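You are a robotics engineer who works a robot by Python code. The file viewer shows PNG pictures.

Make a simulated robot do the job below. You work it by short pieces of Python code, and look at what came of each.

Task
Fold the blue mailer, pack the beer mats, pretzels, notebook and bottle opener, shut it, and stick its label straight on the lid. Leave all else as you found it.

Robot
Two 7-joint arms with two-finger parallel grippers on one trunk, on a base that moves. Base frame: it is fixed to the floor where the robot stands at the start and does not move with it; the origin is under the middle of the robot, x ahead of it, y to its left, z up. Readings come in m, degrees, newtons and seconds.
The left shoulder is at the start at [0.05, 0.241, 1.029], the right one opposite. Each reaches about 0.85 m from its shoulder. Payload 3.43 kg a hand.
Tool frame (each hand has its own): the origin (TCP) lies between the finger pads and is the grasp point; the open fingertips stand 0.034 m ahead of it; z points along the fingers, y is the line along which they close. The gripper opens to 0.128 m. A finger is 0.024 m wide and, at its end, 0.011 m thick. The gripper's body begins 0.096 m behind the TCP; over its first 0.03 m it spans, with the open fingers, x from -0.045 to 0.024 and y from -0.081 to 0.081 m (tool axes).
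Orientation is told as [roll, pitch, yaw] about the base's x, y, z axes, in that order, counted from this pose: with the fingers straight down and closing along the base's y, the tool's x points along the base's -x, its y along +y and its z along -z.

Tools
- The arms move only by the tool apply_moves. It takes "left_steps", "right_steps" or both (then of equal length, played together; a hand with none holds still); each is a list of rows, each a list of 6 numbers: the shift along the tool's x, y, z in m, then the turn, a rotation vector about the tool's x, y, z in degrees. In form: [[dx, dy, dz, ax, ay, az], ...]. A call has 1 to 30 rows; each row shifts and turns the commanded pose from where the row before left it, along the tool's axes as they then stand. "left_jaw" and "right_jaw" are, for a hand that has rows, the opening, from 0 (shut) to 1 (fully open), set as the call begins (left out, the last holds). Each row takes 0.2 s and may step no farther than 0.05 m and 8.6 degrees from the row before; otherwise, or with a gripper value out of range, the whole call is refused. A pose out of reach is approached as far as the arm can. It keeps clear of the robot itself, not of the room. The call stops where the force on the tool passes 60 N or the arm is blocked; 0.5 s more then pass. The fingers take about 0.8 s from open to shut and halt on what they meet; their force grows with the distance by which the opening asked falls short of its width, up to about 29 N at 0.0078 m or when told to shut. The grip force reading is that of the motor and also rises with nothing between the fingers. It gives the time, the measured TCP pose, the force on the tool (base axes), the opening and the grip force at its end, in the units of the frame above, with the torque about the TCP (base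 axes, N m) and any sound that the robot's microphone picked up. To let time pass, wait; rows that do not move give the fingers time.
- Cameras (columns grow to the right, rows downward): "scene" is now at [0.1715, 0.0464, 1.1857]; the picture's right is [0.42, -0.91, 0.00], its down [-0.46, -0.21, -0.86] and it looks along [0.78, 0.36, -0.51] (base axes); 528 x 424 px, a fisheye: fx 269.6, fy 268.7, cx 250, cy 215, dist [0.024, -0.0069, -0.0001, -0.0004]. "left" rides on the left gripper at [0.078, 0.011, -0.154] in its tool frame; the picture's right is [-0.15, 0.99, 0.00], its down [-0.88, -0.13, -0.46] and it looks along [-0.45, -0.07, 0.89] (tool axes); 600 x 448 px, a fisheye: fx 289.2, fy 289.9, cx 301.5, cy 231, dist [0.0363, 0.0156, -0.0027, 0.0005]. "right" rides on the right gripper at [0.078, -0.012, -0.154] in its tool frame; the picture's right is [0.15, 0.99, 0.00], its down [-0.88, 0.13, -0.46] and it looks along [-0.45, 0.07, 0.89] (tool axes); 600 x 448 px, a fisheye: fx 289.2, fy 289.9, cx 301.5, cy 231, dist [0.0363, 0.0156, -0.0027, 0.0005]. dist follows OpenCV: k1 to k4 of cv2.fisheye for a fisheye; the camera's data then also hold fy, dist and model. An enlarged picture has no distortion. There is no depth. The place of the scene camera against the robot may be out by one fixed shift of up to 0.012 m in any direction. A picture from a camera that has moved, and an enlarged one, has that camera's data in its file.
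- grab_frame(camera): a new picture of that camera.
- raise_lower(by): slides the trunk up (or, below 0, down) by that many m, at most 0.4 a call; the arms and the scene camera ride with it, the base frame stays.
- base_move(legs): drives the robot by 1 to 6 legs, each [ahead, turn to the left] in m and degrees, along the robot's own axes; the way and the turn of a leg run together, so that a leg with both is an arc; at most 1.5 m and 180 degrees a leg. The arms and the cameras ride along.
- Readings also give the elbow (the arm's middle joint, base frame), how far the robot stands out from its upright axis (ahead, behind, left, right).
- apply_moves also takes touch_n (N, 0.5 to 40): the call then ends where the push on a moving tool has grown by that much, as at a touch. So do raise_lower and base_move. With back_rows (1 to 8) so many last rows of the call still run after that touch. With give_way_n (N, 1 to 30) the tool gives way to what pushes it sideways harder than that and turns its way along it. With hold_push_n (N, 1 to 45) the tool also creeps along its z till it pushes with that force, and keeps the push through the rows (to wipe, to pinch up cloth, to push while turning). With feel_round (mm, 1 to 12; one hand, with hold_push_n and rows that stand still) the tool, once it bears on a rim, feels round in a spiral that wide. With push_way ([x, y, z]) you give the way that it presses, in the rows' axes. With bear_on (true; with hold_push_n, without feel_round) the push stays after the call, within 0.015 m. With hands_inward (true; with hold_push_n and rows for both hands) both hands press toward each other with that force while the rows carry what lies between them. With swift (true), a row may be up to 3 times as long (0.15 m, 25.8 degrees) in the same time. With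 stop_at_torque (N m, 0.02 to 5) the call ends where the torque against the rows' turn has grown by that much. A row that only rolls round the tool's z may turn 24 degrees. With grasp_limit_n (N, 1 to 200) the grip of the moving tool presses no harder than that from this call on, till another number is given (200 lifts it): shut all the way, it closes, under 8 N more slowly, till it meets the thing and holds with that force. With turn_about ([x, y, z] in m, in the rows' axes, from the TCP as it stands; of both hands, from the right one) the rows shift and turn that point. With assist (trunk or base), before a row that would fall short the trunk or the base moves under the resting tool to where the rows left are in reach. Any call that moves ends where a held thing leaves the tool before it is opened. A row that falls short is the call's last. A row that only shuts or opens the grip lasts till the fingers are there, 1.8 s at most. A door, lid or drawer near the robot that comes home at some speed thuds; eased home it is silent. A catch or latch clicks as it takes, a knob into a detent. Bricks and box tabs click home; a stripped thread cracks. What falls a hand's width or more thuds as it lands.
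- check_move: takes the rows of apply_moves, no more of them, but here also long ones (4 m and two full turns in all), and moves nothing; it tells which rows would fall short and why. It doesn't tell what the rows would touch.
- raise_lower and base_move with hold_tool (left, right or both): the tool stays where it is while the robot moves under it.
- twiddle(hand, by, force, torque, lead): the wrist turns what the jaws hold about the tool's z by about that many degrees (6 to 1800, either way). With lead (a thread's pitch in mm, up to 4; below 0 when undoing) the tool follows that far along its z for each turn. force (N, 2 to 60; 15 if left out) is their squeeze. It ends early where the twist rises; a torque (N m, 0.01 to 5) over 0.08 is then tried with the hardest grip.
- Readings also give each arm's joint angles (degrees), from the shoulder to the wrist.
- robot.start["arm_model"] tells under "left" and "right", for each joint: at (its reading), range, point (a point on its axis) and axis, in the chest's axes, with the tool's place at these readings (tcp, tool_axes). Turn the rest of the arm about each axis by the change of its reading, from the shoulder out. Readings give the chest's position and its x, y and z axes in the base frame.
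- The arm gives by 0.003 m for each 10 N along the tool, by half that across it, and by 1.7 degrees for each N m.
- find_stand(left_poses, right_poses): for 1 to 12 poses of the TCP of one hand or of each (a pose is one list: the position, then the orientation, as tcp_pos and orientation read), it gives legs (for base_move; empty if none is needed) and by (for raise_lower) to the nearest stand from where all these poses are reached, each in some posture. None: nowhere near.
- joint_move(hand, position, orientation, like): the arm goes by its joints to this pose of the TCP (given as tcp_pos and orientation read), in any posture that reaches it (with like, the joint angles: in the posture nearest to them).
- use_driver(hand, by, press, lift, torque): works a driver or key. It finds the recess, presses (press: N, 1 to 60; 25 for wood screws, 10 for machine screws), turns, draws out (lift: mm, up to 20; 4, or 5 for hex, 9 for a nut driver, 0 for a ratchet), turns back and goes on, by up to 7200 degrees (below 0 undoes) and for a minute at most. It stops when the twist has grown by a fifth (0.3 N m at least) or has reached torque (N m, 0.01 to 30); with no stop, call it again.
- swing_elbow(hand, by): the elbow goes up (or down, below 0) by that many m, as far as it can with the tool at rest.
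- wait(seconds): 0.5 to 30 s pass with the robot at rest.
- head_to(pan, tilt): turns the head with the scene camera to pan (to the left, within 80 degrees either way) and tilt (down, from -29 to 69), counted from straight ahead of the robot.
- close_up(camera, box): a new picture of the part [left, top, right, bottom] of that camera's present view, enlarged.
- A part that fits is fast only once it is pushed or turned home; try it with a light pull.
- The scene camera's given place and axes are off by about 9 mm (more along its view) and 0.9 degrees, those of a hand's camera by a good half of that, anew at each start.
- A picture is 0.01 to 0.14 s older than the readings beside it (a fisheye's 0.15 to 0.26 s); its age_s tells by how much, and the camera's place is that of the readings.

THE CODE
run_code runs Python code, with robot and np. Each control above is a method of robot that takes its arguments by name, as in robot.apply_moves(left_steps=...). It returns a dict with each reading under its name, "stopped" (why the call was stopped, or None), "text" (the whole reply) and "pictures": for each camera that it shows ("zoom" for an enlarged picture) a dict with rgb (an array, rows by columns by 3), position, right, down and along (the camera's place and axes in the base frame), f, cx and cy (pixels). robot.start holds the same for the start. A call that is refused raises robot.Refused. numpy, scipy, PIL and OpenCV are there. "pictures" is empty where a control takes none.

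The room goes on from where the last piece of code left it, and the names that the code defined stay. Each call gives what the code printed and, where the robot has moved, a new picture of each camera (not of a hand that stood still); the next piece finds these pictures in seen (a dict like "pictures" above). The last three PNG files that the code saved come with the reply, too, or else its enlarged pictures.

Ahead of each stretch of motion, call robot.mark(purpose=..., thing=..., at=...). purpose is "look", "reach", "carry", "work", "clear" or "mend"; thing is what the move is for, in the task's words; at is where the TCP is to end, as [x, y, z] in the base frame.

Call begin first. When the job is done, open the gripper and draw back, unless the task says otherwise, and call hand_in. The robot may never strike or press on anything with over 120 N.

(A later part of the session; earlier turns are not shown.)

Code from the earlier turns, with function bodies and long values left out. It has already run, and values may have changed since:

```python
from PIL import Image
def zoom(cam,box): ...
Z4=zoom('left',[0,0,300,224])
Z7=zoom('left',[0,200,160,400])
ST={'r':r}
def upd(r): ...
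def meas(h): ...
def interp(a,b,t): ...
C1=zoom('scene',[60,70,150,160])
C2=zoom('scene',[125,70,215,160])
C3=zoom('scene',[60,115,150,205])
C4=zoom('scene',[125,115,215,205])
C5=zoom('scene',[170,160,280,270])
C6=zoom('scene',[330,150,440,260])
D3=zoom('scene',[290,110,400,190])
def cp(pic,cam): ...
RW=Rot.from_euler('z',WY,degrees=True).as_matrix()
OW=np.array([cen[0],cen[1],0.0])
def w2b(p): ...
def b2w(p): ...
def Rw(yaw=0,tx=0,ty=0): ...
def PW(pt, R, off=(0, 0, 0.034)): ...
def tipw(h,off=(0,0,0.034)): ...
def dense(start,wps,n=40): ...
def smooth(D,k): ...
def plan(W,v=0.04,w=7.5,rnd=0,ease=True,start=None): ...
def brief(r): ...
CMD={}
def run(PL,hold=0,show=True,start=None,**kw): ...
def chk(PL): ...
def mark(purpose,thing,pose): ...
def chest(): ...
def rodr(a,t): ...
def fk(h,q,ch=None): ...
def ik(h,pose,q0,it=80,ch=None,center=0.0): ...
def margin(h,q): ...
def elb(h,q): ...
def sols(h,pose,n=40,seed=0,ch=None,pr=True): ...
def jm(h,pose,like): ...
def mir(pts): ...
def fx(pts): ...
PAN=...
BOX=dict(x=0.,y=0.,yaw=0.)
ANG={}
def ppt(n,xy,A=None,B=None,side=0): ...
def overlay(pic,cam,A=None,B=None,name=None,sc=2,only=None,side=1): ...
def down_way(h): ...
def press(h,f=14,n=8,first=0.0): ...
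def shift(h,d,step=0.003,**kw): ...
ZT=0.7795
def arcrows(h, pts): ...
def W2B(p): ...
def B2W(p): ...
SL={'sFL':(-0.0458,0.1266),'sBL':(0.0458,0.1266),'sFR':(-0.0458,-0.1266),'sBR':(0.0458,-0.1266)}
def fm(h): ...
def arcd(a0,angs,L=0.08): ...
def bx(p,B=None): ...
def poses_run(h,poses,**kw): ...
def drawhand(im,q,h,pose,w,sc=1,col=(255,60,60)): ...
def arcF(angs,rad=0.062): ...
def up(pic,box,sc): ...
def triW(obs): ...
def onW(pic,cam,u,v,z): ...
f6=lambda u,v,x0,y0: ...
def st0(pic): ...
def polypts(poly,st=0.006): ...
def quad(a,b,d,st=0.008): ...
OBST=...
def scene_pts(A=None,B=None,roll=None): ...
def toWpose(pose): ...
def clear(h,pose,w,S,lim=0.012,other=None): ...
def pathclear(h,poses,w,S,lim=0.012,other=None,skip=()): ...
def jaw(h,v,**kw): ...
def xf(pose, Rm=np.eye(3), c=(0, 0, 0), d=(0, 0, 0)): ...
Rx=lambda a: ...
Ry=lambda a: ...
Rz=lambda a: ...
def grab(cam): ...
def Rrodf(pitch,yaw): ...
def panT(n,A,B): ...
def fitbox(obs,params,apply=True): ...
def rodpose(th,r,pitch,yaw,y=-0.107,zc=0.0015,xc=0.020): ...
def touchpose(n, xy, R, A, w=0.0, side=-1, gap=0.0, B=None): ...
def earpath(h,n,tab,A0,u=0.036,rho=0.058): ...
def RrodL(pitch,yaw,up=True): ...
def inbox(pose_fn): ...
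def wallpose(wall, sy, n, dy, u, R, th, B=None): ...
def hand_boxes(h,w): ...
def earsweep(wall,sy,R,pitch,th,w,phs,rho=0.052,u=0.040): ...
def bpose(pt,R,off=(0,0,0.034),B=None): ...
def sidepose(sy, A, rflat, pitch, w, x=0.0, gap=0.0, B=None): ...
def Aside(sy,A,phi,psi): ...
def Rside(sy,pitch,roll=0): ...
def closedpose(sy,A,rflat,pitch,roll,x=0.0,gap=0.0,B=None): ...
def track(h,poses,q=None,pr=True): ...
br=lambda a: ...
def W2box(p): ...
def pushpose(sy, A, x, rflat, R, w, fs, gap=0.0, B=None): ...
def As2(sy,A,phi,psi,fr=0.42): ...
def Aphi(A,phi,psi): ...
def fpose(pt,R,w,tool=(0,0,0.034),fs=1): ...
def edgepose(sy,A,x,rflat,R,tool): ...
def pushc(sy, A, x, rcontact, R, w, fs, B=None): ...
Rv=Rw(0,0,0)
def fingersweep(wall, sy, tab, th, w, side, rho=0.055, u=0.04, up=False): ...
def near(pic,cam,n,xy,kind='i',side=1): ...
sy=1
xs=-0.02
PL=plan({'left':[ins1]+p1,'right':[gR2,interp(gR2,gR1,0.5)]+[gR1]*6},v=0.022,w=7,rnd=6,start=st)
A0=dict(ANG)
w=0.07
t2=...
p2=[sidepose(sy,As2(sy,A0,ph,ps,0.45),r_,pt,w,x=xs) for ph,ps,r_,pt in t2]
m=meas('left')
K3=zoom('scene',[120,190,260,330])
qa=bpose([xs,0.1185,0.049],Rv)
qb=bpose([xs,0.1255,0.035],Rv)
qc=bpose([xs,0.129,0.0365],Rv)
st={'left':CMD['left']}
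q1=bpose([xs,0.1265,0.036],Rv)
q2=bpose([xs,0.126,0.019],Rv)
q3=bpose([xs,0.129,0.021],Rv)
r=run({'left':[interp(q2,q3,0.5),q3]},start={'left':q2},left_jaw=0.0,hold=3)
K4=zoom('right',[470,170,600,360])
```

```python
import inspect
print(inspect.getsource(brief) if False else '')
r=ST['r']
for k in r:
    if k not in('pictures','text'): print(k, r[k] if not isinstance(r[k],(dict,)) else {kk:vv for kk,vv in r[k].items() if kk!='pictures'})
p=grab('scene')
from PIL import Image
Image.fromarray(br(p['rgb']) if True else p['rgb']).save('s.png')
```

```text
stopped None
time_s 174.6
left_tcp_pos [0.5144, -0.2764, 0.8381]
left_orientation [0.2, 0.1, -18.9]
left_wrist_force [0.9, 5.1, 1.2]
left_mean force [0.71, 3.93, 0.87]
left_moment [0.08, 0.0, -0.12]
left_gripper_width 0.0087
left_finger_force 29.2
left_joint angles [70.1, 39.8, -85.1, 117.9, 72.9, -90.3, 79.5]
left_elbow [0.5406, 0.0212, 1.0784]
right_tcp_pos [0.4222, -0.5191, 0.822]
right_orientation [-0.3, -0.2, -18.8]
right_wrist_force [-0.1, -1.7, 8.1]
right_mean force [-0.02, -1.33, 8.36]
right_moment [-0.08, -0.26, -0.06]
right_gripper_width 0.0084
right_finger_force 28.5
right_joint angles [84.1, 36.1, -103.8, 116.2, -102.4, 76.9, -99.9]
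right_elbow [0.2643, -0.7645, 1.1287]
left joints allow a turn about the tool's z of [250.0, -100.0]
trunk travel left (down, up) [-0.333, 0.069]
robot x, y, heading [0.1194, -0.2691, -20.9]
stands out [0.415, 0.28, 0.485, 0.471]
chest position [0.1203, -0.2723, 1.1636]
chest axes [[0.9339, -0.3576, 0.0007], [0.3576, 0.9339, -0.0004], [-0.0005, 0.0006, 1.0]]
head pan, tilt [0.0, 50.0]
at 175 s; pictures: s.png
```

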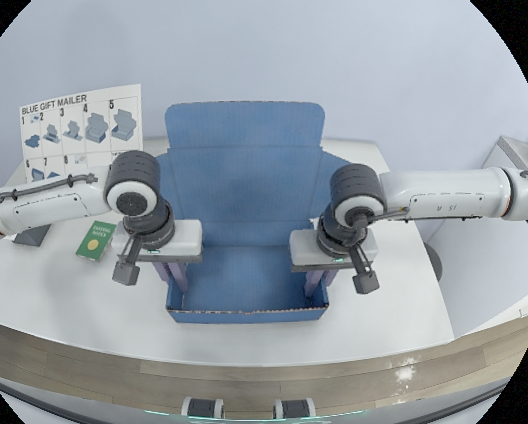

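```python
import inspect
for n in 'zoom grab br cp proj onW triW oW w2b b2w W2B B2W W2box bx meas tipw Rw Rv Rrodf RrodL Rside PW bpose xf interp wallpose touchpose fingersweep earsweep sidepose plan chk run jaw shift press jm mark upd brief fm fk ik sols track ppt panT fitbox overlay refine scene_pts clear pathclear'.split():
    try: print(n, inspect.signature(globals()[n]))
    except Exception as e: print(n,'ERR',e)
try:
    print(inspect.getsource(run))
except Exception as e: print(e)
print(ANG); print(BOX); print(SL)
for k,v in PAN.items(): print(k,v)
print(OBST)
p=grab('left'); Image.fromarray(br(p['rgb'])).save('l.png')
```

```text
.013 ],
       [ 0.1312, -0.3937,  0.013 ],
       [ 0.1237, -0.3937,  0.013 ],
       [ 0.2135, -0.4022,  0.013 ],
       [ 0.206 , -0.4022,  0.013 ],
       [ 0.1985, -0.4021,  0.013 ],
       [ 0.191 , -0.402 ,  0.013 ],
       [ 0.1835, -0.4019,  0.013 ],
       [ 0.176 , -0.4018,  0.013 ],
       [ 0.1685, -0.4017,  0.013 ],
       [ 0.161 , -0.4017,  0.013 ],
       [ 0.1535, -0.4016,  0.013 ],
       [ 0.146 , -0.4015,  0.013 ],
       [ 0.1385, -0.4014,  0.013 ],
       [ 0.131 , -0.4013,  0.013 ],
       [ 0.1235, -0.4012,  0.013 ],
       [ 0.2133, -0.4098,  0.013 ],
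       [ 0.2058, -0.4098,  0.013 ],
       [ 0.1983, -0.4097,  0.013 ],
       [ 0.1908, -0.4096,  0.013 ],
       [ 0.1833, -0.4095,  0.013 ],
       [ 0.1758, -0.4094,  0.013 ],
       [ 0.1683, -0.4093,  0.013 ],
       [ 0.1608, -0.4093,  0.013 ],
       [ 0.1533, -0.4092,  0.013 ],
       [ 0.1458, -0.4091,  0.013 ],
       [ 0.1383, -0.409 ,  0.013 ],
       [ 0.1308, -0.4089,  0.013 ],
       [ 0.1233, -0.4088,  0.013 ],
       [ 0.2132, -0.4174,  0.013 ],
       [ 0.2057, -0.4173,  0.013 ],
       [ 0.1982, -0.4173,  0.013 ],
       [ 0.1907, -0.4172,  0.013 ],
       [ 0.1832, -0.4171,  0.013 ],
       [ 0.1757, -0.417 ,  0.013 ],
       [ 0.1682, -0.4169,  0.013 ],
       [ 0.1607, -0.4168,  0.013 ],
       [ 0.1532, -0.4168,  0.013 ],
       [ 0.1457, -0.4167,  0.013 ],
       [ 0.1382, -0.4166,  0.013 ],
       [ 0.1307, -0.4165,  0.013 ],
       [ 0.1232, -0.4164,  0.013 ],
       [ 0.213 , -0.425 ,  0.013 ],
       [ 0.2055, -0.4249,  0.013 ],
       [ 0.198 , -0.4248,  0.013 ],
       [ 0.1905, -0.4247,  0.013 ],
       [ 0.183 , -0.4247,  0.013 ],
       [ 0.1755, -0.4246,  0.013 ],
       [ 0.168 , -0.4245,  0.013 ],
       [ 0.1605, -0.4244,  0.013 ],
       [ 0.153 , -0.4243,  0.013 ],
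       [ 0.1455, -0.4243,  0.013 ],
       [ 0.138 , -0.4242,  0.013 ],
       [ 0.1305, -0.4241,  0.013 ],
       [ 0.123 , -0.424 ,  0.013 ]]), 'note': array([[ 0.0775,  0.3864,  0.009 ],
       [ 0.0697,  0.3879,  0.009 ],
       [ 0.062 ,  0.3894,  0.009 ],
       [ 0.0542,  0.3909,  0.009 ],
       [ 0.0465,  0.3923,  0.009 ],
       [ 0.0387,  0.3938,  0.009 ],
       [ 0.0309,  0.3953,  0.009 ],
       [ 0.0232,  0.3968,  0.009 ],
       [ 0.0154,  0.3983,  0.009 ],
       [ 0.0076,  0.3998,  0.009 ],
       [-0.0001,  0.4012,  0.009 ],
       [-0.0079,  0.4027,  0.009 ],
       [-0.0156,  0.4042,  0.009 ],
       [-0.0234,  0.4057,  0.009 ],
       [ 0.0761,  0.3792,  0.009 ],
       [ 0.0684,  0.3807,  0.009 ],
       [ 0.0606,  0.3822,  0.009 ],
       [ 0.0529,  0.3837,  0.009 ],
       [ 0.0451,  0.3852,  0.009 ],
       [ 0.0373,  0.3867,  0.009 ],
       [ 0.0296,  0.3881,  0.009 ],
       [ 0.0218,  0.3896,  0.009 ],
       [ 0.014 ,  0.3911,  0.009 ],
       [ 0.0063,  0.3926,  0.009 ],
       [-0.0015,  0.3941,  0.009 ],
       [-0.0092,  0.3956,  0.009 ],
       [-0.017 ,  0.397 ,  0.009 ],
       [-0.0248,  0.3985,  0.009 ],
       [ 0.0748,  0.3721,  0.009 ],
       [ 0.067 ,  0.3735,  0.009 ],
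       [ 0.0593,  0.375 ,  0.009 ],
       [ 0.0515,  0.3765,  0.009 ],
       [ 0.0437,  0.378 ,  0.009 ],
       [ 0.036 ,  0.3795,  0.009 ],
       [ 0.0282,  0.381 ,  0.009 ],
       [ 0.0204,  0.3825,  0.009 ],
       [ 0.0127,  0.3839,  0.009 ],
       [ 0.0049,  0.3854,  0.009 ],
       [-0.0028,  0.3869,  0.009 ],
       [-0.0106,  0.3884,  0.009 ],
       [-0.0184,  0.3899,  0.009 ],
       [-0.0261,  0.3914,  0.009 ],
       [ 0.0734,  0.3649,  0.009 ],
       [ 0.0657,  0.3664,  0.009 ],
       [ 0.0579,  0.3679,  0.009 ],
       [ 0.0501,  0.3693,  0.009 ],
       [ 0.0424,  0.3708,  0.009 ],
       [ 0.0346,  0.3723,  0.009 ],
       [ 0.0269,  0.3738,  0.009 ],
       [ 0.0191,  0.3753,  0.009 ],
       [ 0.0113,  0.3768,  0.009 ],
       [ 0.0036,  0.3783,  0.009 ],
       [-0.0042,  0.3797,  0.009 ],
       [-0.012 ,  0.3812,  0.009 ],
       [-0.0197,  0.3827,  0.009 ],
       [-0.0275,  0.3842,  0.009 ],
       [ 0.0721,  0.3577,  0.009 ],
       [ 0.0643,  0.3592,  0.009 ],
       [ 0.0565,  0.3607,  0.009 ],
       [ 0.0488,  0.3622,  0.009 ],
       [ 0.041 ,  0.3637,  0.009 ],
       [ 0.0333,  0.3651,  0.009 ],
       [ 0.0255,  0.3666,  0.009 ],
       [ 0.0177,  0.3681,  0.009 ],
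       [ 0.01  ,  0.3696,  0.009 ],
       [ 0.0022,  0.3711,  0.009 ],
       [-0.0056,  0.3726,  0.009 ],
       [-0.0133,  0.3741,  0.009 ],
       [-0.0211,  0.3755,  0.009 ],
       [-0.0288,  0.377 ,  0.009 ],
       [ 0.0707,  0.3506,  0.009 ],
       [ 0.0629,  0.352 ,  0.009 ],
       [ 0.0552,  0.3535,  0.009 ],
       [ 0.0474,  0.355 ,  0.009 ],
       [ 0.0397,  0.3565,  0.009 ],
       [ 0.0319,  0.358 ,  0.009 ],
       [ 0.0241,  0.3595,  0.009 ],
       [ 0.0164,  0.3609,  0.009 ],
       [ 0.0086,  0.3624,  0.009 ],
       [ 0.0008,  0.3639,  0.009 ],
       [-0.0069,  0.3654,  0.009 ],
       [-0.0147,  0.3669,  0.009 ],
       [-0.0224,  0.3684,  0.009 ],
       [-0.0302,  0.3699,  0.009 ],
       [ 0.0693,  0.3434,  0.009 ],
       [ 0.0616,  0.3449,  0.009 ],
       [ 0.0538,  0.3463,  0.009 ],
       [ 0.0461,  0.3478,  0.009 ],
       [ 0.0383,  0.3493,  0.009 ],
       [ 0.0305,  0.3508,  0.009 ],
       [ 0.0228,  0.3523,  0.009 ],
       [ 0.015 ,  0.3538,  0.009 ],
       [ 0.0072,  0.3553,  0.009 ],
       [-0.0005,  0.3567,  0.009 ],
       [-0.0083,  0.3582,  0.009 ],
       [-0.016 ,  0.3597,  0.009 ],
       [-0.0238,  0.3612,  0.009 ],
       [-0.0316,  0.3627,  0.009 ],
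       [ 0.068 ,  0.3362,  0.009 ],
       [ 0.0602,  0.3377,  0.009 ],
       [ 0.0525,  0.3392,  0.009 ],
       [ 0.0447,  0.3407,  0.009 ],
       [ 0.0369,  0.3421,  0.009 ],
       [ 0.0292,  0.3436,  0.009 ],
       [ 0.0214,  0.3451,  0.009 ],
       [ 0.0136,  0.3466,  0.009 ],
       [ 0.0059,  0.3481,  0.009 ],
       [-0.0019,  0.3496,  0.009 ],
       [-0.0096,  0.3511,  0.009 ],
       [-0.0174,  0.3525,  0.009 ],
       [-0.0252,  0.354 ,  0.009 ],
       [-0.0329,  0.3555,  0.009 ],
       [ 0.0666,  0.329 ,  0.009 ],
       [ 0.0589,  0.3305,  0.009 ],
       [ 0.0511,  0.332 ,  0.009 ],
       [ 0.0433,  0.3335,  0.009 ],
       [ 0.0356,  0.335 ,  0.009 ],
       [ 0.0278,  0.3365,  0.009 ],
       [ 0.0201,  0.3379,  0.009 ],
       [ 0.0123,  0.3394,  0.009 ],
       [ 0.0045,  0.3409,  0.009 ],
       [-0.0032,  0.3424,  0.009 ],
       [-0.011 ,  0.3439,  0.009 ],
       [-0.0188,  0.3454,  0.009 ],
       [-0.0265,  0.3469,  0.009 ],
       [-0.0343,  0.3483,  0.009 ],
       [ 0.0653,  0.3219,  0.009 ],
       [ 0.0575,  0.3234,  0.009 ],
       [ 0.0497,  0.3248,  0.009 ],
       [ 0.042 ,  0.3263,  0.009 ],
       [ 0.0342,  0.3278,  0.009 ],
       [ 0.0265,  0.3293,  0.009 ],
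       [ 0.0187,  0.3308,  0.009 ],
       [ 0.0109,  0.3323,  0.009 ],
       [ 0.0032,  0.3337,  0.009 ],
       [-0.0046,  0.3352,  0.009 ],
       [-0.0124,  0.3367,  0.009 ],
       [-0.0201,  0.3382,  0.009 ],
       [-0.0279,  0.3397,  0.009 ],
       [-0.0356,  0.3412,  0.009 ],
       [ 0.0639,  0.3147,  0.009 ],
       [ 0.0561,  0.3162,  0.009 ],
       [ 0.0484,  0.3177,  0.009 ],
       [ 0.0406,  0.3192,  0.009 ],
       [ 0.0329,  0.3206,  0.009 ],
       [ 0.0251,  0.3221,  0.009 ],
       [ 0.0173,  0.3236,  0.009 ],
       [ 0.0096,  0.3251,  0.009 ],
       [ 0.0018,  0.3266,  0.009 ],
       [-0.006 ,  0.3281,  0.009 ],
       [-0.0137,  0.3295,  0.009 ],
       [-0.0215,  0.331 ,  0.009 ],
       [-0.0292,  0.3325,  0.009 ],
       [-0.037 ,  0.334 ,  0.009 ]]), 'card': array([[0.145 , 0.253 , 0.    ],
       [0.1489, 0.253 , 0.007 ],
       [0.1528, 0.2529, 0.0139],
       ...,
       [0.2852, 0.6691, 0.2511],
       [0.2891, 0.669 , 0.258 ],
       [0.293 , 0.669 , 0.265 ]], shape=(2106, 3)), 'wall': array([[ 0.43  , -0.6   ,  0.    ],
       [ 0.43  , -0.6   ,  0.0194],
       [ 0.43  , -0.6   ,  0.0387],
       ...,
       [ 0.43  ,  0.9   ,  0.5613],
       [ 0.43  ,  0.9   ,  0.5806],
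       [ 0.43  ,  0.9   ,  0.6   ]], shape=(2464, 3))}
at 175 s; pictures: l.png
```

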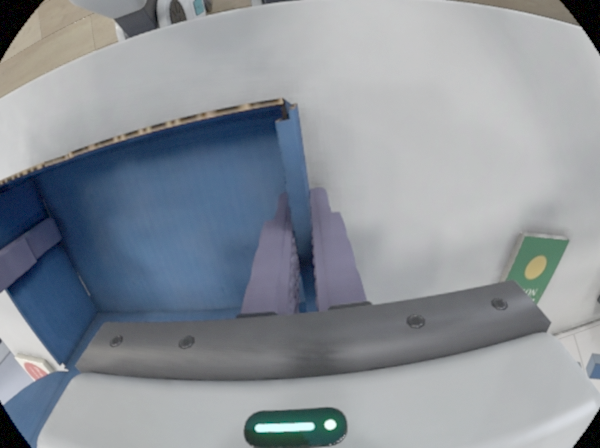

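```python
pz=meas('left'); tgt=(pz[0]-np.array([0,0,0.012]),pz[1])
mark('work','blue mailer: press left side wall tabs into slots',tgt)
r=robot.apply_moves(left_steps=[[0]*6]*6,left_jaw=0,grasp_limit_n=18,hold_push_n=38)
upd(r); brief(r); print(r['text'][-600:]); print(tipw('left'))
```

```text
t=176.3 stopped=None
 left tip [-0.0924  0.1277  0.0089] z-axis [ 0.01  0.   -1.  ] F [-1.2  5.5 21.9] w 0.0094 grip 16.4 q [68.4, 39.5, -86.0, 116.7, 70.5, -88.8, 78.8]
 right tip [-0.0985 -0.1328  0.0078] z-axis [ 0.   -0.01 -1.  ] F [ 1.4 -2.8  8.6] w 0.0084 grip 29.6 q [84.0, 36.0, -103.9, 116.0, -102.4, 77.0, -100.0]
  | left joints allow a turn about the tool's z of: [250.0, -110.0]
  | heard: click, click
 force: [1.13, -2.48, 7.73]
right_moment: [-0.05, -0.07, -0.03]
right_gripper_width: 0.0084
right_finger_force: 29.6
right_joint angles: [84.0, 36.0, -103.9, 116.0, -102.4, 77.0, -100.0]
right_elbow: [0.2653, -0.7646, 1.1316]
left joints allow a turn about the tool's z of: [250.0, -110.0]
trunk travel left (down, up): [-0.333, 0.069]
robot x, y, heading: [0.1194, -0.2691, -20.9]
stands out: [0.416, 0.28, 0.483, 0.472]
chest position: [0.1197, -0.2714, 1.1607]
chest axes: [[0.9338, -0.3577, 0.002], [0.3577, 0.9338, 0.0001], [-0.0019, 0.0006, 1.0]]
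head pan, tilt: [0.0, 50.0]
heard: click, click
[-0.0924  0.1277  0.0089]
at 176 s; pictures: scene, left
```

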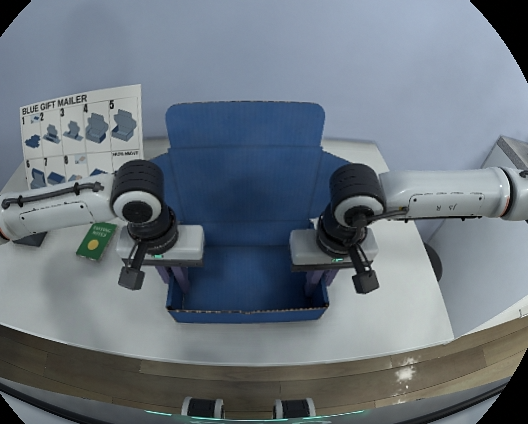

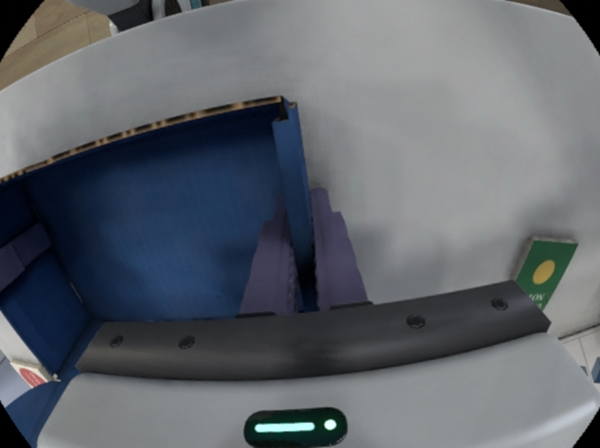

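```python
ANG.update(oL=90,tL=90,iL=90,eFL=90,eBL=90)
L=[]
for k,v in list(globals().items()):
    if isinstance(v,dict) and 'rgb' in v:
        L.append((k,v['rgb'].shape,np.round(B2W(v['position']),2).tolist(),np.round(RW.T@np.array(v['along']),2).tolist(),round(v['f'])))
for l in L: print(l)
print(OW,b2w([0,0,0]))
Image.fromarray(br(robot.start['pictures']['scene']['rgb'])).resize((1056,848)).save('a.png')
Image.fromarray(C4['rgb']).save('b.png')
```

```text
('Z1', (528, 528, 3), [-0.5, 0.22, 0.39], [0.78, -0.11, -0.62], 510)
('Z2', (528, 528, 3), [-0.5, 0.22, 0.39], [0.78, -0.11, -0.62], 872)
('Z3', (600, 600, 3), [-0.39, 0.29, 0.32], [0.4, 0.22, -0.89], 408)
('Z4', (600, 600, 3), [-0.49, 0.64, 0.39], [0.45, 0.09, -0.89], 280)
('Z5', (600, 600, 3), [-0.39, 0.29, 0.32], [0.4, 0.22, -0.89], 496)
('Z6', (528, 528, 3), [-0.5, 0.22, 0.39], [0.78, -0.11, -0.62], 123)
('Z7', (600, 600, 3), [-0.49, 0.64, 0.39], [0.45, 0.09, -0.89], 260)
('C1', (528, 528, 3), [-0.5, 0.22, 0.39], [0.78, -0.11, -0.62], 946)
('C2', (528, 528, 3), [-0.5, 0.22, 0.39], [0.78, -0.11, -0.62], 1211)
('C3', (528, 528, 3), [-0.5, 0.22, 0.39], [0.78, -0.11, -0.62], 1055)
('C4', (528, 528, 3), [-0.5, 0.22, 0.39], [0.78, -0.11, -0.62], 1347)
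('C5', (528, 528, 3), [-0.5, 0.22, 0.39], [0.78, -0.11, -0.62], 1236)
('C6', (528, 528, 3), [-0.5, 0.22, 0.39], [0.78, -0.11, -0.62], 954)
('D1', (600, 600, 3), [-0.25, 0.0, 0.39], [0.4, 0.22, -0.89], 681)
('D2', (600, 600, 3), [-0.25, 0.0, 0.39], [0.4, 0.22, -0.89], 935)
('D3', (528, 528, 3), [-0.5, 0.22, 0.39], [0.78, -0.11, -0.62], 1049)
('D4', (600, 600, 3), [-0.25, 0.0, 0.39], [0.4, 0.22, -0.89], 299)
('E1', (528, 528, 3), [-0.3, -0.01, 0.5], [0.64, -0.01, -0.77], 788)
('E2', (528, 528, 3), [-0.3, -0.01, 0.5], [0.64, -0.01, -0.77], 797)
('E3', (528, 528, 3), [-0.3, -0.01, 0.5], [0.64, -0.01, -0.77], 813)
('E4', (600, 600, 3), [-0.15, -0.35, 0.52], [0.45, 0.06, -0.89], 987)
('E5', (600, 600, 3), [-0.15, -0.35, 0.52], [0.45, 0.06, -0.89], 617)
('E6', (600, 600, 3), [-0.15, -0.35, 0.52], [0.45, 0.06, -0.89], 1114)
('E7', (600, 600, 3), [-0.14, 0.33, 0.52], [0.45, -0.07, -0.89], 719)
('E8', (600, 600, 3), [-0.14, 0.33, 0.52], [0.45, -0.07, -0.89], 1004)
('E9', (600, 600, 3), [-0.14, 0.33, 0.52], [0.45, -0.07, -0.89], 1140)
('F1', (600, 600, 3), [-0.15, -0.35, 0.52], [0.45, 0.06, -0.89], 1910)
('F2', (600, 600, 3), [-0.15, -0.35, 0.52], [0.45, 0.06, -0.89], 1894)
('F3', (600, 600, 3), [-0.14, 0.33, 0.52], [0.45, -0.07, -0.89], 1944)
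('F4', (600, 600, 3), [-0.14, 0.33, 0.52], [0.45, -0.07, -0.89], 1860)
('F5', (528, 528, 3), [-0.3, -0.01, 0.5], [0.64, -0.01, -0.77], 892)
('F6', (528, 528, 3), [-0.3, -0.01, 0.5], [0.64, -0.01, -0.77], 837)
('p', (448, 600, 3), [-0.17, 0.14, 0.21], [0.45, -0.05, -0.89], 289)
('G1', (528, 528, 3), [-0.3, -0.01, 0.5], [0.64, -0.01, -0.77], 726)
('G2', (528, 528, 3), [-0.3, -0.01, 0.5], [0.64, -0.01, -0.77], 1027)
('G3', (600, 600, 3), [-0.09, 0.31, 0.05], [-0.06, -0.99, -0.12], 491)
('G', (528, 528, 3), [-0.3, -0.01, 0.5], [0.64, -0.01, -0.76], 500)
('H1', (528, 528, 3), [-0.3, -0.01, 0.5], [0.64, -0.01, -0.76], 1527)
('H2', (528, 528, 3), [-0.3, -0.01, 0.5], [0.64, -0.01, -0.76], 1214)
('H3', (528, 528, 3), [-0.3, -0.01, 0.5], [0.64, -0.01, -0.76], 433)
('K1', (528, 528, 3), [-0.3, -0.01, 0.5], [0.64, -0.01, -0.77], 779)
('K2', (528, 528, 3), [-0.3, -0.01, 0.5], [0.64, -0.01, -0.77], 904)
('K3', (528, 528, 3), [-0.3, -0.01, 0.5], [0.64, -0.01, -0.77], 887)
('G4', (528, 528, 3), [-0.3, -0.01, 0.5], [0.64, -0.01, -0.77], 770)
('sc_', (424, 528, 3), [-0.3, -0.01, 0.5], [0.64, -0.01, -0.76], 270)
('rt', (448, 600, 3), [-0.17, -0.14, 0.2], [0.46, 0.07, -0.89], 289)
('lf', (448, 600, 3), [-0.17, 0.28, 0.24], [0.46, -0.65, -0.6], 289)
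('K4', (600, 600, 3), [-0.18, -0.14, 0.19], [0.45, 0.07, -0.89], 586)
('K5', (600, 600, 3), [-0.15, -0.04, 0.3], [0.08, -0.35, -0.93], 1020)
('K6', (600, 600, 3), [-0.16, -0.13, 0.28], [0.46, 0.06, -0.88], 1817)
('K7', (528, 528, 3), [-0.3, -0.01, 0.5], [0.64, -0.01, -0.77], 1970)
('K8', (600, 600, 3), [0.03, 0.31, 0.07], [-0.09, -0.99, -0.06], 1622)
('K9', (528, 528, 3), [-0.3, -0.01, 0.5], [0.64, -0.01, -0.77], 1919)
('pic', (600, 600, 3), [-0.16, -0.13, 0.28], [0.46, 0.06, -0.88], 1500)
('K10', (600, 600, 3), [0.03, 0.31, 0.07], [-0.09, -0.99, -0.06], 2238)
('K11', (600, 600, 3), [-0.16, -0.13, 0.28], [0.46, 0.06, -0.88], 2238)
[ 0.5591 -0.4291  0.    ] [-0.6728  0.2099  0.    ]
at 176 s; pictures: a.png, b.png
```

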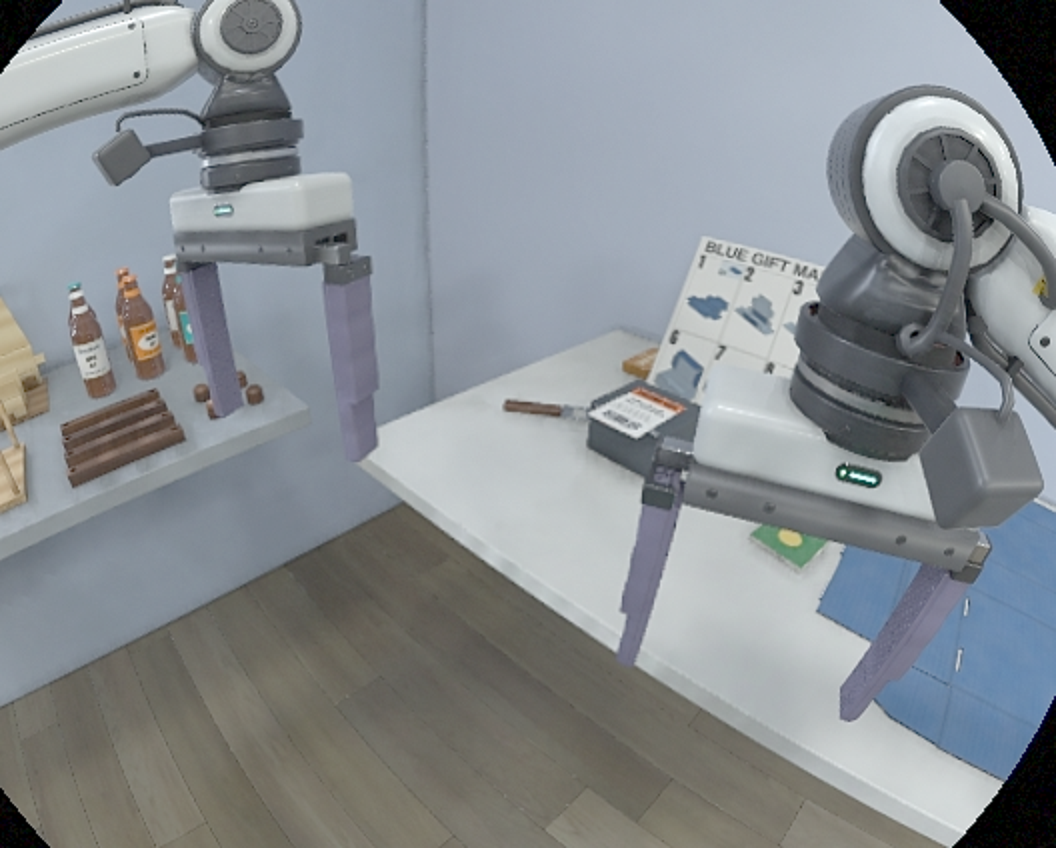

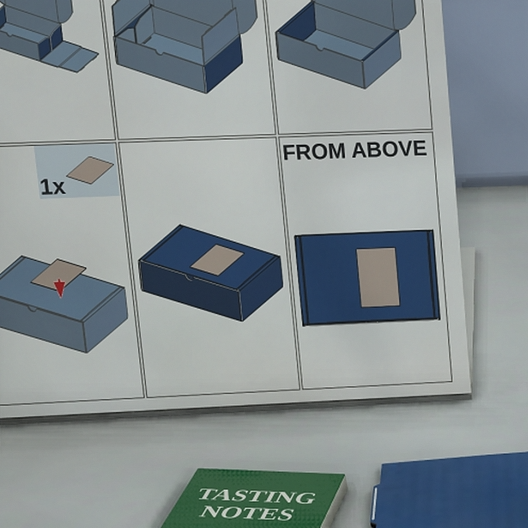

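```python
Image.fromarray(br(robot.start['pictures']['left']['rgb'])).resize((1200,896)).save('a.png')
Image.fromarray(np.hstack([br(Z4['rgb']),br(Z7['rgb'])])).save('b.png')
Image.fromarray(np.vstack([np.hstack([C1['rgb'],C2['rgb'],C3['rgb']]),np.hstack([C5['rgb'],C6['rgb'],D3['rgb']])])).save('c.png')
```

```text
at 176 s; pictures: a.png, b.png, c.png
```

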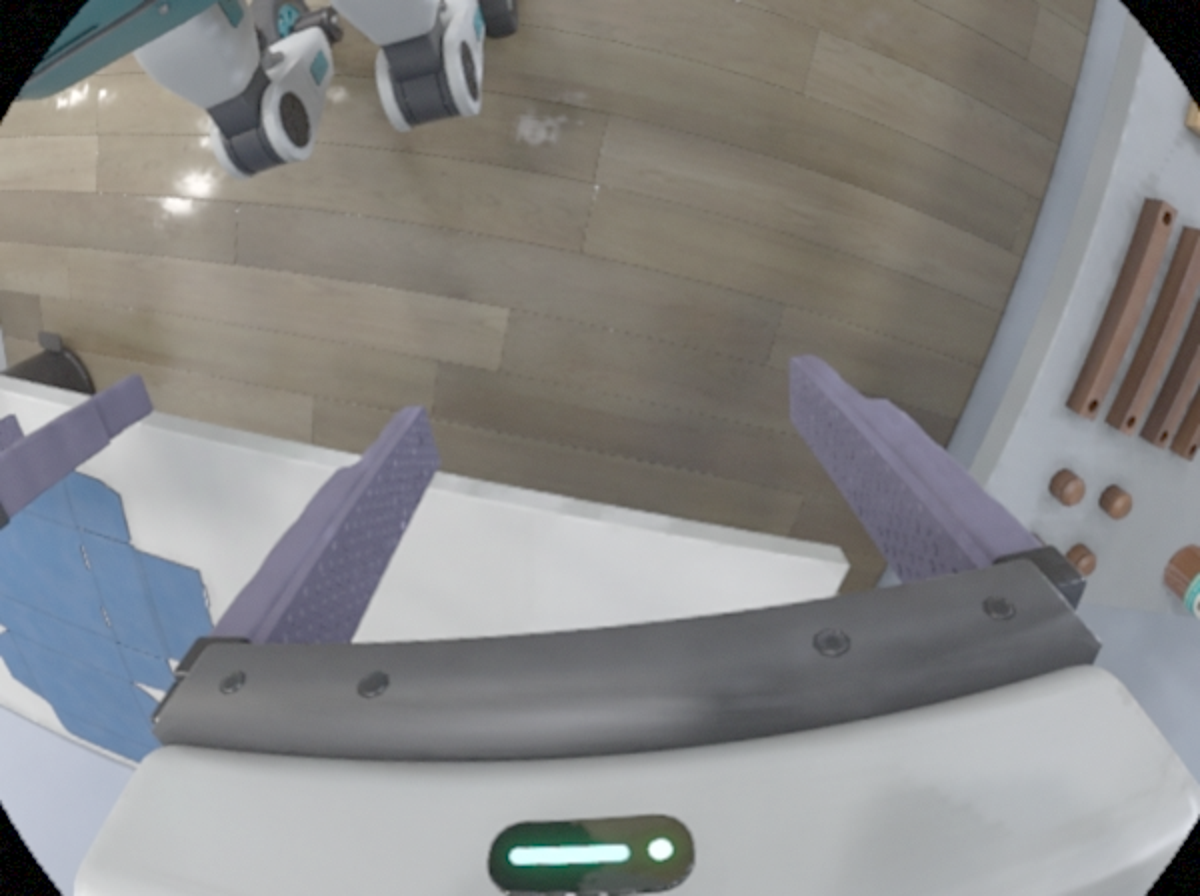

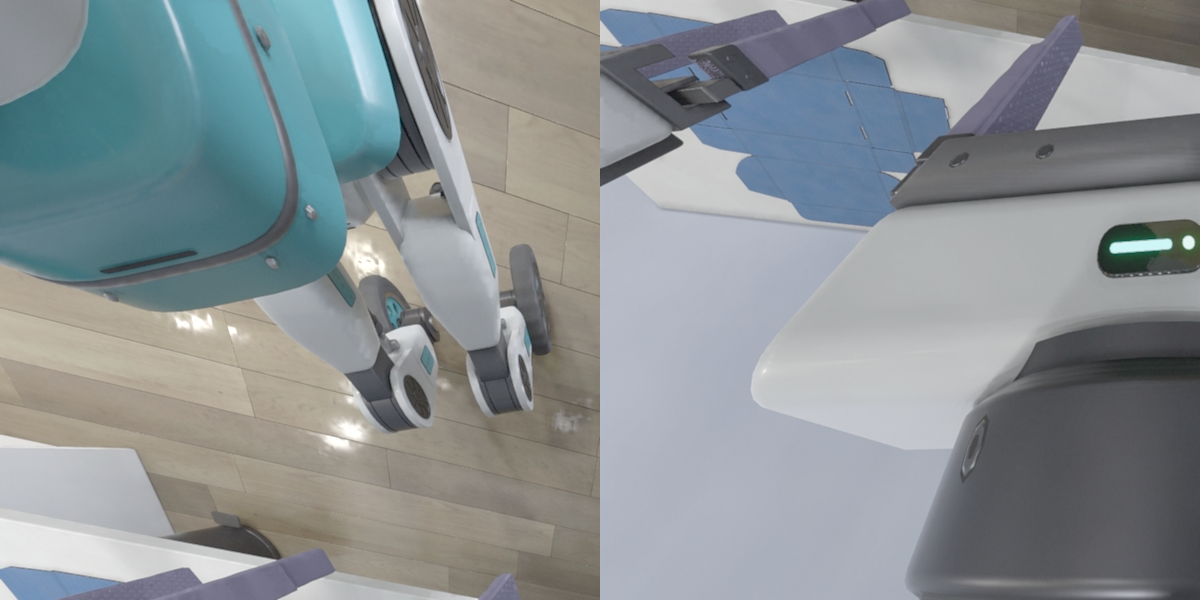

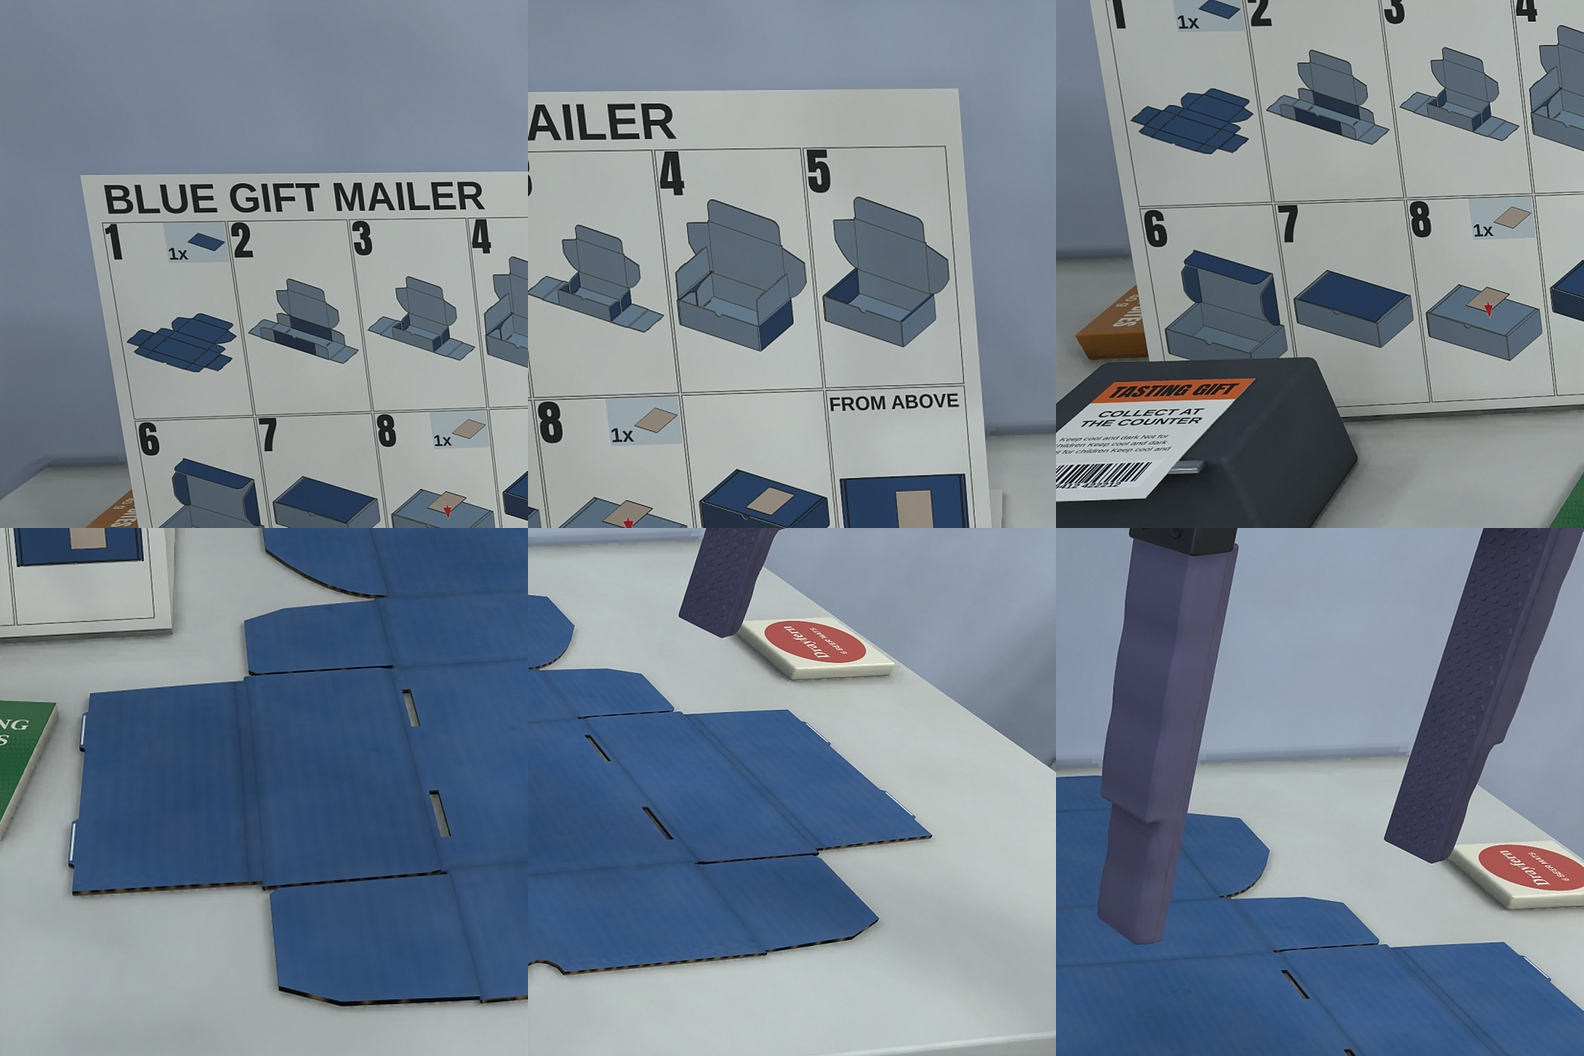

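```python
s0=robot.start['pictures']['scene']; l0=robot.start['pictures']['left']
print(triW([(s0,'scene',181/2,430/2),(l0,'left',1090/2,405/2)]))
print(triW([(s0,'scene',74/2,476/2),(l0,'left',1164/2,212/2)]))
print(triW([(s0,'scene',360/2,458/2),(l0,'left',848/2,565/2)]))
for z in (0.0,0.05,0.1,0.15):
    print(z,onW(s0,'scene',310/2,412/2,z),onW(s0,'scene',1,548/2,z),onW(l0,'left',985/2,482/2,z),onW(l0,'left',1132/2,10/2,z))
for ty in (0,-10,-15,-20):
    P=PW((0.170,-0.379,0.004),Rw(0,0,ty))
    print(ty); sols('right',P,n=12)
print(CMD['left'][0]-meas('left')[0],CMD['right'][0]-meas('right')[0])
```

```text
(array([-0.4412,  1.029 ,  0.051 ]), np.float64(2.5))
(array([-0.6045,  1.0309,  0.048 ]), np.float64(0.9))
(array([-0.1878,  0.9651, -0.0761]), np.float64(0.2))
0.0 [-0.2326  1.0284  0.    ] [-0.7433  1.0189  0.    ] [-0.343   1.0093  0.    ] [-0.76    0.9911  0.    ]
0.05 [-0.2708  0.9377  0.05  ] [-0.7166  0.9294  0.05  ] [-0.3615  0.9609  0.05  ] [-0.7247  0.945   0.05  ]
0.1 [-0.3089  0.847   0.1   ] [-0.6898  0.8399  0.1   ] [-0.38    0.9125  0.1   ] [-0.6894  0.8989  0.1   ]
0.15 [-0.3471  0.7564  0.15  ] [-0.6631  0.7505  0.15  ] [-0.3985  0.864   0.15  ] [-0.654   0.8529  0.15  ]
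0
-10
right [ 75.  37. -82.  50.  79. -72.  12.] margin 43 elbow [-0.17 -0.42  0.32]
right [ 77. -12.  86.  50. -73. -75. -40.] margin 11 elbow [-0.12 -0.21  0.31]
right [  79.   37.  -90.   50.  -94.   69. -167.] margin 5 elbow [-0.17 -0.42  0.33]
-15
right [ 73.  42. -82.  59.  76. -67.  17.] margin 48 elbow [-0.19 -0.44  0.31]
right [  78.   42.  -91.   59.  -98.   63. -162.] margin 10 elbow [-0.19 -0.44  0.33]
right [ 78. -16.  91.  59. -71. -70. -48.] margin 7 elbow [-0.12 -0.18  0.32]
-20
right [ 71.  47. -82.  67.  73. -62.  22.] margin 53 elbow [-0.21 -0.46  0.31]
right [  77.   47.  -93.   67. -102.   57. -157.] margin 15 elbow [-0.2  -0.46  0.33]
right [ 80. -19.  97.  67. -68. -65. -56.] margin 4 elbow [-0.12 -0.17  0.33]
[-0.0024  0.0004  0.0121] [ 0.0022  0.0003 -0.0003]
at 176 s; pictures: none, as the robot has not moved
```

```python
S=scene_pts()
Rm_=Rw(0,0,-15)
tl=tipw('left'); tr=tipw('right')
Wr=[PW((tr[0],tr[1],0.10),Rw(0)),PW((-0.085,-0.32,0.12),Rw(0,0,-6)),PW((0.155,-0.379,0.06),Rm_)]
Wl=[PW((tl[0],tl[1],0.10),Rw(0)),PW((-0.105,0.20,0.135),Rw(0)),PW((-0.11,0.26,0.14),Rw(0))]
PL=plan({'left':Wl,'right':Wr},v=0.04,rnd=0.03)
print(type(PL),{k:len(v) for k,v in PL.items()})
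chk(PL)
for h in PL:
    print(h,pathclear(h,PL[h],0.128,S))
    track(h,PL[h])
    print([np.round(b2w(p[0]+p[1]@np.array([0,0,0.034]))-np.array([0,0,ZT*0]),3).tolist() for p in PL[h]])
```

```text
Traceback (most recent call last):
  File "code117", line 6, in <module>
    PL=plan({'left':Wl,'right':Wr},v=0.04,rnd=0.03)
  File "code21", line 23, in plan
    D={h:smooth(dense(start.get(h) or meas(h),wp),rnd) for h,wp in W.items()}
         ~~~~~~^^^^^^^^^^^^^^^^^^^^^^^^^^^^^^^^^^^^^^^
  File "code21", line 19, in smooth
    m=min(k,i,len(D)-1-i); out.append((Pp[i-m:i+m+1].mean(0),D[i][1]))
                                       ~~^^^^^^^^^^^
TypeError: slice indices must be integers or None or have an __index__ method
at 176 s; pictures: none, as the robot has not moved
```

```python
def tips(PLh): return [np.round(b2w(p[0]+p[1]@np.array([0,0,0.034]))-np.array([0,0,ZT if b2w(p[0])[2]>0.6 else 0]),3).tolist() for p in PLh]
Wr=[PW((tr[0],tr[1],0.125),Rw(0)),PW((-0.085,-0.33,0.125),Rw(0,0,-6)),PW((0.155,-0.379,0.06),Rm_)]
Wl=[PW((tl[0],tl[1],0.125),Rw(0)),PW((-0.11,0.26,0.14),Rw(0))]
PL=plan({'left':Wl,'right':Wr},v=0.04,rnd=12)
print(type(PL),{k:len(v) for k,v in PL.items()})
chk(PL)
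for h in PL:
    print(h,pathclear(h,PL[h],0.128,S))
    track(h,PL[h])
    print(tips(PL[h]))
```

```text
<class 'dict'> {'left': 9, 'right': 9}
9 rows: every row is in reach
left clearance: {}
left None
[ 70.  40. -84. 118.  73. -91.  79.] 0.0 [-0.17  0.42  0.3 ]
[ 74.  40. -82. 119.  78. -94.  80.] 0.0 [-0.17  0.42  0.31]
[ 77.  40. -79. 120.  83. -98.  80.] 0.0 [-0.17  0.42  0.33]
[  80.   43.  -76.  122.   87. -100.   78.] 0.0 [-0.17  0.43  0.34]
[  80.   48.  -75.  124.   89. -100.   75.] 0.0 [-0.19  0.45  0.35]
[  80.   53.  -74.  125.   90. -100.   72.] 0.0 [-0.21  0.47  0.35]
[  80.   58.  -73.  127.   90. -100.   69.] 0.0 [-0.23  0.49  0.35]
[ 79.  63. -72. 127.  91. -99.  64.] 0.0 [-0.26  0.5   0.36]
[ 79.  66. -72. 128.  92. -99.  62.] 0.0 [-0.27  0.51  0.36]
[[-0.092, 0.128, 0.027], [-0.092, 0.128, 0.063], [-0.092, 0.129, 0.099], [-0.095, 0.146, 0.123], [-0.098, 0.171, 0.13], [-0.101, 0.195, 0.133], [-0.105, 0.219, 0.135], [-0.108, 0.246, 0.138], [-0.11, 0.26, 0.14]]
right clearance: {}
right None
[  86.   37. -102.  117. -100.   79. -100.] 0.0 [-0.16 -0.42  0.36]
[  90.   38.  -99.  119.  -95.   82. -100.] 0.0 [-0.16 -0.42  0.38]
[  93.   38.  -96.  120.  -90.   85. -100.] 0.0 [-0.17 -0.43  0.4 ]
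[  96.   44.  -95.  122.  -87.   87. -103.] 0.0 [-0.19 -0.45  0.41]
[  97.   51.  -95.  124.  -88.   87. -108.] 0.0 [-0.21 -0.48  0.4 ]
[  97.   58.  -95.  126.  -89.   87. -113.] 0.0 [-0.24 -0.5   0.4 ]
[  97.   65.  -96.  126.  -90.   87. -120.] 0.0 [-0.28 -0.52  0.4 ]
[  97.   70.  -96.  124.  -92.   86. -127.] 0.0 [-0.3  -0.53  0.39]
[  97.   71.  -96.  122.  -93.   85. -130.] 0.0 [-0.31 -0.53  0.39]
[[-0.099, -0.133, 0.026], [-0.099, -0.133, 0.062], [-0.098, -0.134, 0.099], [-0.097, -0.161, 0.121], [-0.094, -0.197, 0.125], [-0.092, -0.233, 0.125], [-0.089, -0.27, 0.125], [-0.079, -0.304, 0.123], [-0.067, -0.318, 0.12]]
at 176 s; pictures: scene
```

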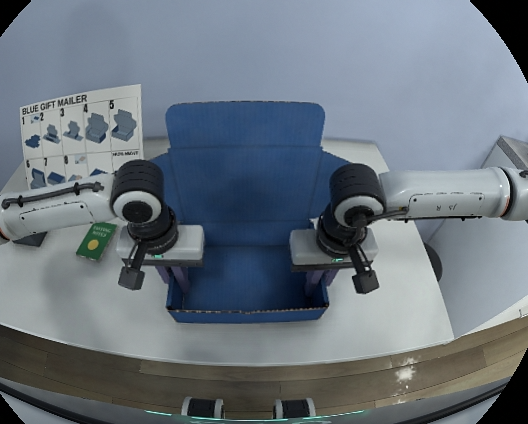

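```python
def plan2(W,pre=0,delay={},start=None,**kw):
    start=start or {}
    P={}
    for h,wp in W.items():
        s=start.get(h) or meas(h)
        P[h]=[s]*(pre+delay.get(h,0))+list(plan({h:wp},start={h:s},**kw)[h])
    n=max(len(v) for v in P.values())
    return {h:v+[v[-1]]*(n-len(v)) for h,v in P.items()}
PL=plan2({'left':Wl,'right':Wr},pre=3,v=0.04,rnd=12)
chk(PL)
for h in PL:
    pathclear(h,PL[h],0.128,S)
    print(tips(PL[h]))
track('right',PL['right'][-6:],q=[97,70,-96,124,-92,86,-127])
```

```text
18 rows: every row is in reach
left clearance: {'base': (0.0057, 'tip-', 0), 'table': (0.0086, 'tip-', 0)}
[[-0.092, 0.128, 0.009], [-0.092, 0.128, 0.009], [-0.092, 0.128, 0.009], [-0.092, 0.128, 0.029], [-0.092, 0.128, 0.068], [-0.093, 0.131, 0.107], [-0.097, 0.163, 0.129], [-0.102, 0.201, 0.133], [-0.107, 0.24, 0.138], [-0.11, 0.26, 0.14], [-0.11, 0.26, 0.14], [-0.11, 0.26, 0.14], [-0.11, 0.26, 0.14], [-0.11, 0.26, 0.14], [-0.11, 0.26, 0.14], [-0.11, 0.26, 0.14], [-0.11, 0.26, 0.14], [-0.11, 0.26, 0.14]]
right clearance: {'base': (0.0045, 'tip+', 0), 'table': (0.0074, 'tip+', 0)}
[[-0.099, -0.133, 0.008], [-0.099, -0.133, 0.008], [-0.099, -0.133, 0.008], [-0.099, -0.133, 0.027], [-0.099, -0.133, 0.064], [-0.098, -0.135, 0.102], [-0.096, -0.165, 0.122], [-0.094, -0.202, 0.125], [-0.091, -0.24, 0.125], [-0.088, -0.277, 0.125], [-0.073, -0.312, 0.121], [-0.044, -0.334, 0.114], [-0.008, -0.346, 0.104], [0.028, -0.353, 0.094], [0.064, -0.36, 0.084], [0.101, -0.368, 0.075], [0.137, -0.375, 0.065], [0.155, -0.379, 0.06]]
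[  94.   68.  -97.  110.  -95.   80. -138.] 0.0 [-0.29 -0.53  0.39]
[  93.   64.  -97.  102.  -96.   77. -142.] 0.0 [-0.27 -0.52  0.39]
[  91.   60.  -98.   94.  -96.   74. -146.] 0.0 [-0.25 -0.51  0.38]
[  90.   55.  -97.   85.  -96.   71. -150.] 0.0 [-0.23 -0.49  0.38]
[  88.   50.  -97.   74.  -95.   68. -155.] 0.0 [-0.21 -0.47  0.37]
[  87.   48.  -97.   69.  -94.   67. -158.] 0.0 [-0.2  -0.46  0.37]
at 176 s; pictures: scene
```

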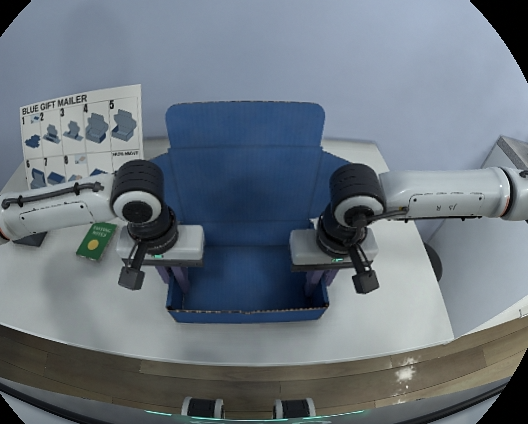

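```python
def up(p,dz): return (p[0]+np.array([0,0,dz]),p[1])
ml,mr=meas('left'),meas('right')
P1={'left':[up(ml,d) for d in (0.004,0.005,0.005,0.006,0.03,0.07,0.10)],'right':[up(mr,d) for d in (0.002,0.002,0.002,0.003,0.03,0.07,0.10)]}
mark('clear','blue mailer side walls',P1['right'][-1])
r=run(P1,left_jaw=1.0,right_jaw=1.0,grasp_limit_n=200)
Wr=[PW((-0.09,-0.32,0.125),Rw(0,0,-6)),PW((0.155,-0.379,0.06),Rm_)]
Wl=[PW((-0.11,0.26,0.14),Rw(0))]
PL=plan2({'left':Wl,'right':Wr},v=0.04,rnd=12)
mark('reach','beer mats',Wr[-1])
r=run(PL)
```

```text
t=178.8 stopped=None
 left tip [-0.0922  0.1295  0.0959] z-axis [-0.  0. -1.] F [ 0.1 -0.1 -0.1] w 0.1280 grip 0.1 q [76.3, 40.1, -78.1, 120.2, 82.6, -97.9, 80.4]
 right tip [-0.0963 -0.1308  0.1071] z-axis [-0.01 -0.01 -1.  ] F [-0.2 -0.9 -0.5] w 0.1275 grip 0.1 q [93.7, 37.2, -95.1, 119.0, -88.6, 86.5, -100.4]
  | left joints allow a turn about the tool's z of: [250.0, -90.0]
  | right joints allow a turn about the tool's z of: [270.0, -70.0]
t=181.7 stopped=None
 left tip [-0.1094  0.2558  0.1426] z-axis [ 0.  0. -1.] F [-0.3 -0.1 -0.4] w 0.1280 grip 0.1 q [79.3, 65.5, -71.8, 127.8, 91.6, -99.4, 62.3]
 right tip [ 0.1565 -0.3765  0.055 ] z-axis [ 0.26  0.01 -0.97] F [-0.9  0.5 -0.5] w 0.1275 grip 0.2 q [86.1, 47.1, -96.1, 68.0, -94.1, 66.7, -158.6]
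  | left joints allow a turn about the tool's z of: [230.0, -110.0]
  | right joints allow a turn about the tool's z of: [330.0, -10.0]
at 182 s; pictures: scene, right, left
```

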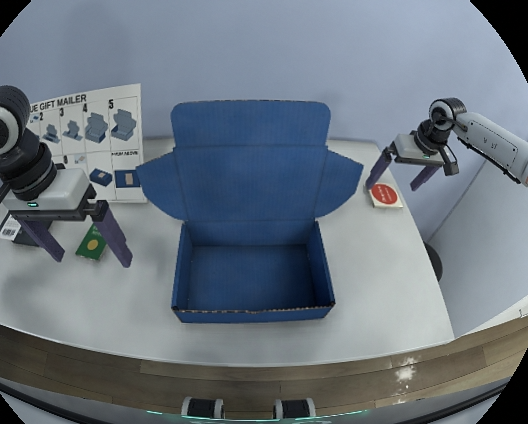

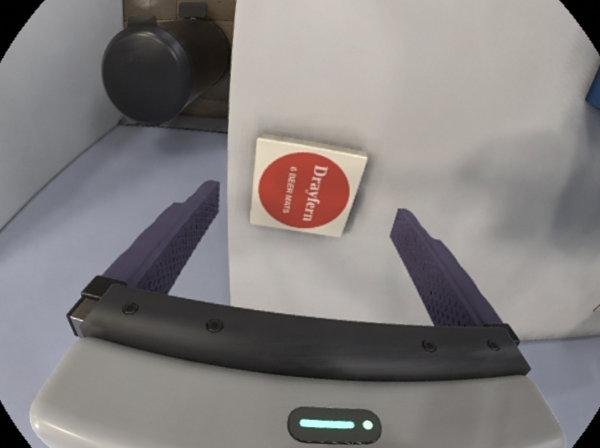

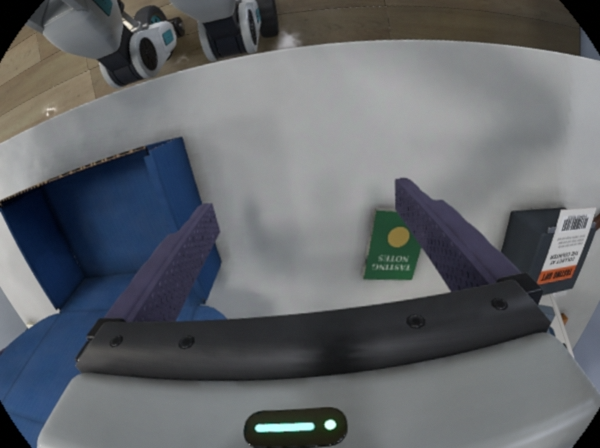

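```python
rt=seen['right']; sc=seen['scene']; lf=seen['left']
c=[onW(rt,'right',u,v,0.013) for u,v in [(257,139),(367,157),(341,237),(250,223)]]
print(np.round(c,4),np.mean(c,0))
M1=zoom('scene',[130,85,370,325]); Image.fromarray(br(M1['rgb'])).resize((1056,1056)).save('a.png')
M2=zoom('left',[480,190,600,310]); Image.fromarray(br(M2['rgb'])).save('b.png')
M3=zoom('left',[0,110,240,350]); Image.fromarray(br(M3['rgb'])).resize((1200,1200)).save('c.png')
```

```text
[[ 0.128  -0.422   0.013 ]
 [ 0.1283 -0.3356  0.013 ]
 [ 0.2154 -0.3359  0.013 ]
 [ 0.2138 -0.4237  0.013 ]] [ 0.1714 -0.3793  0.013 ]
at 182 s; pictures: a.png, b.png, c.png
```

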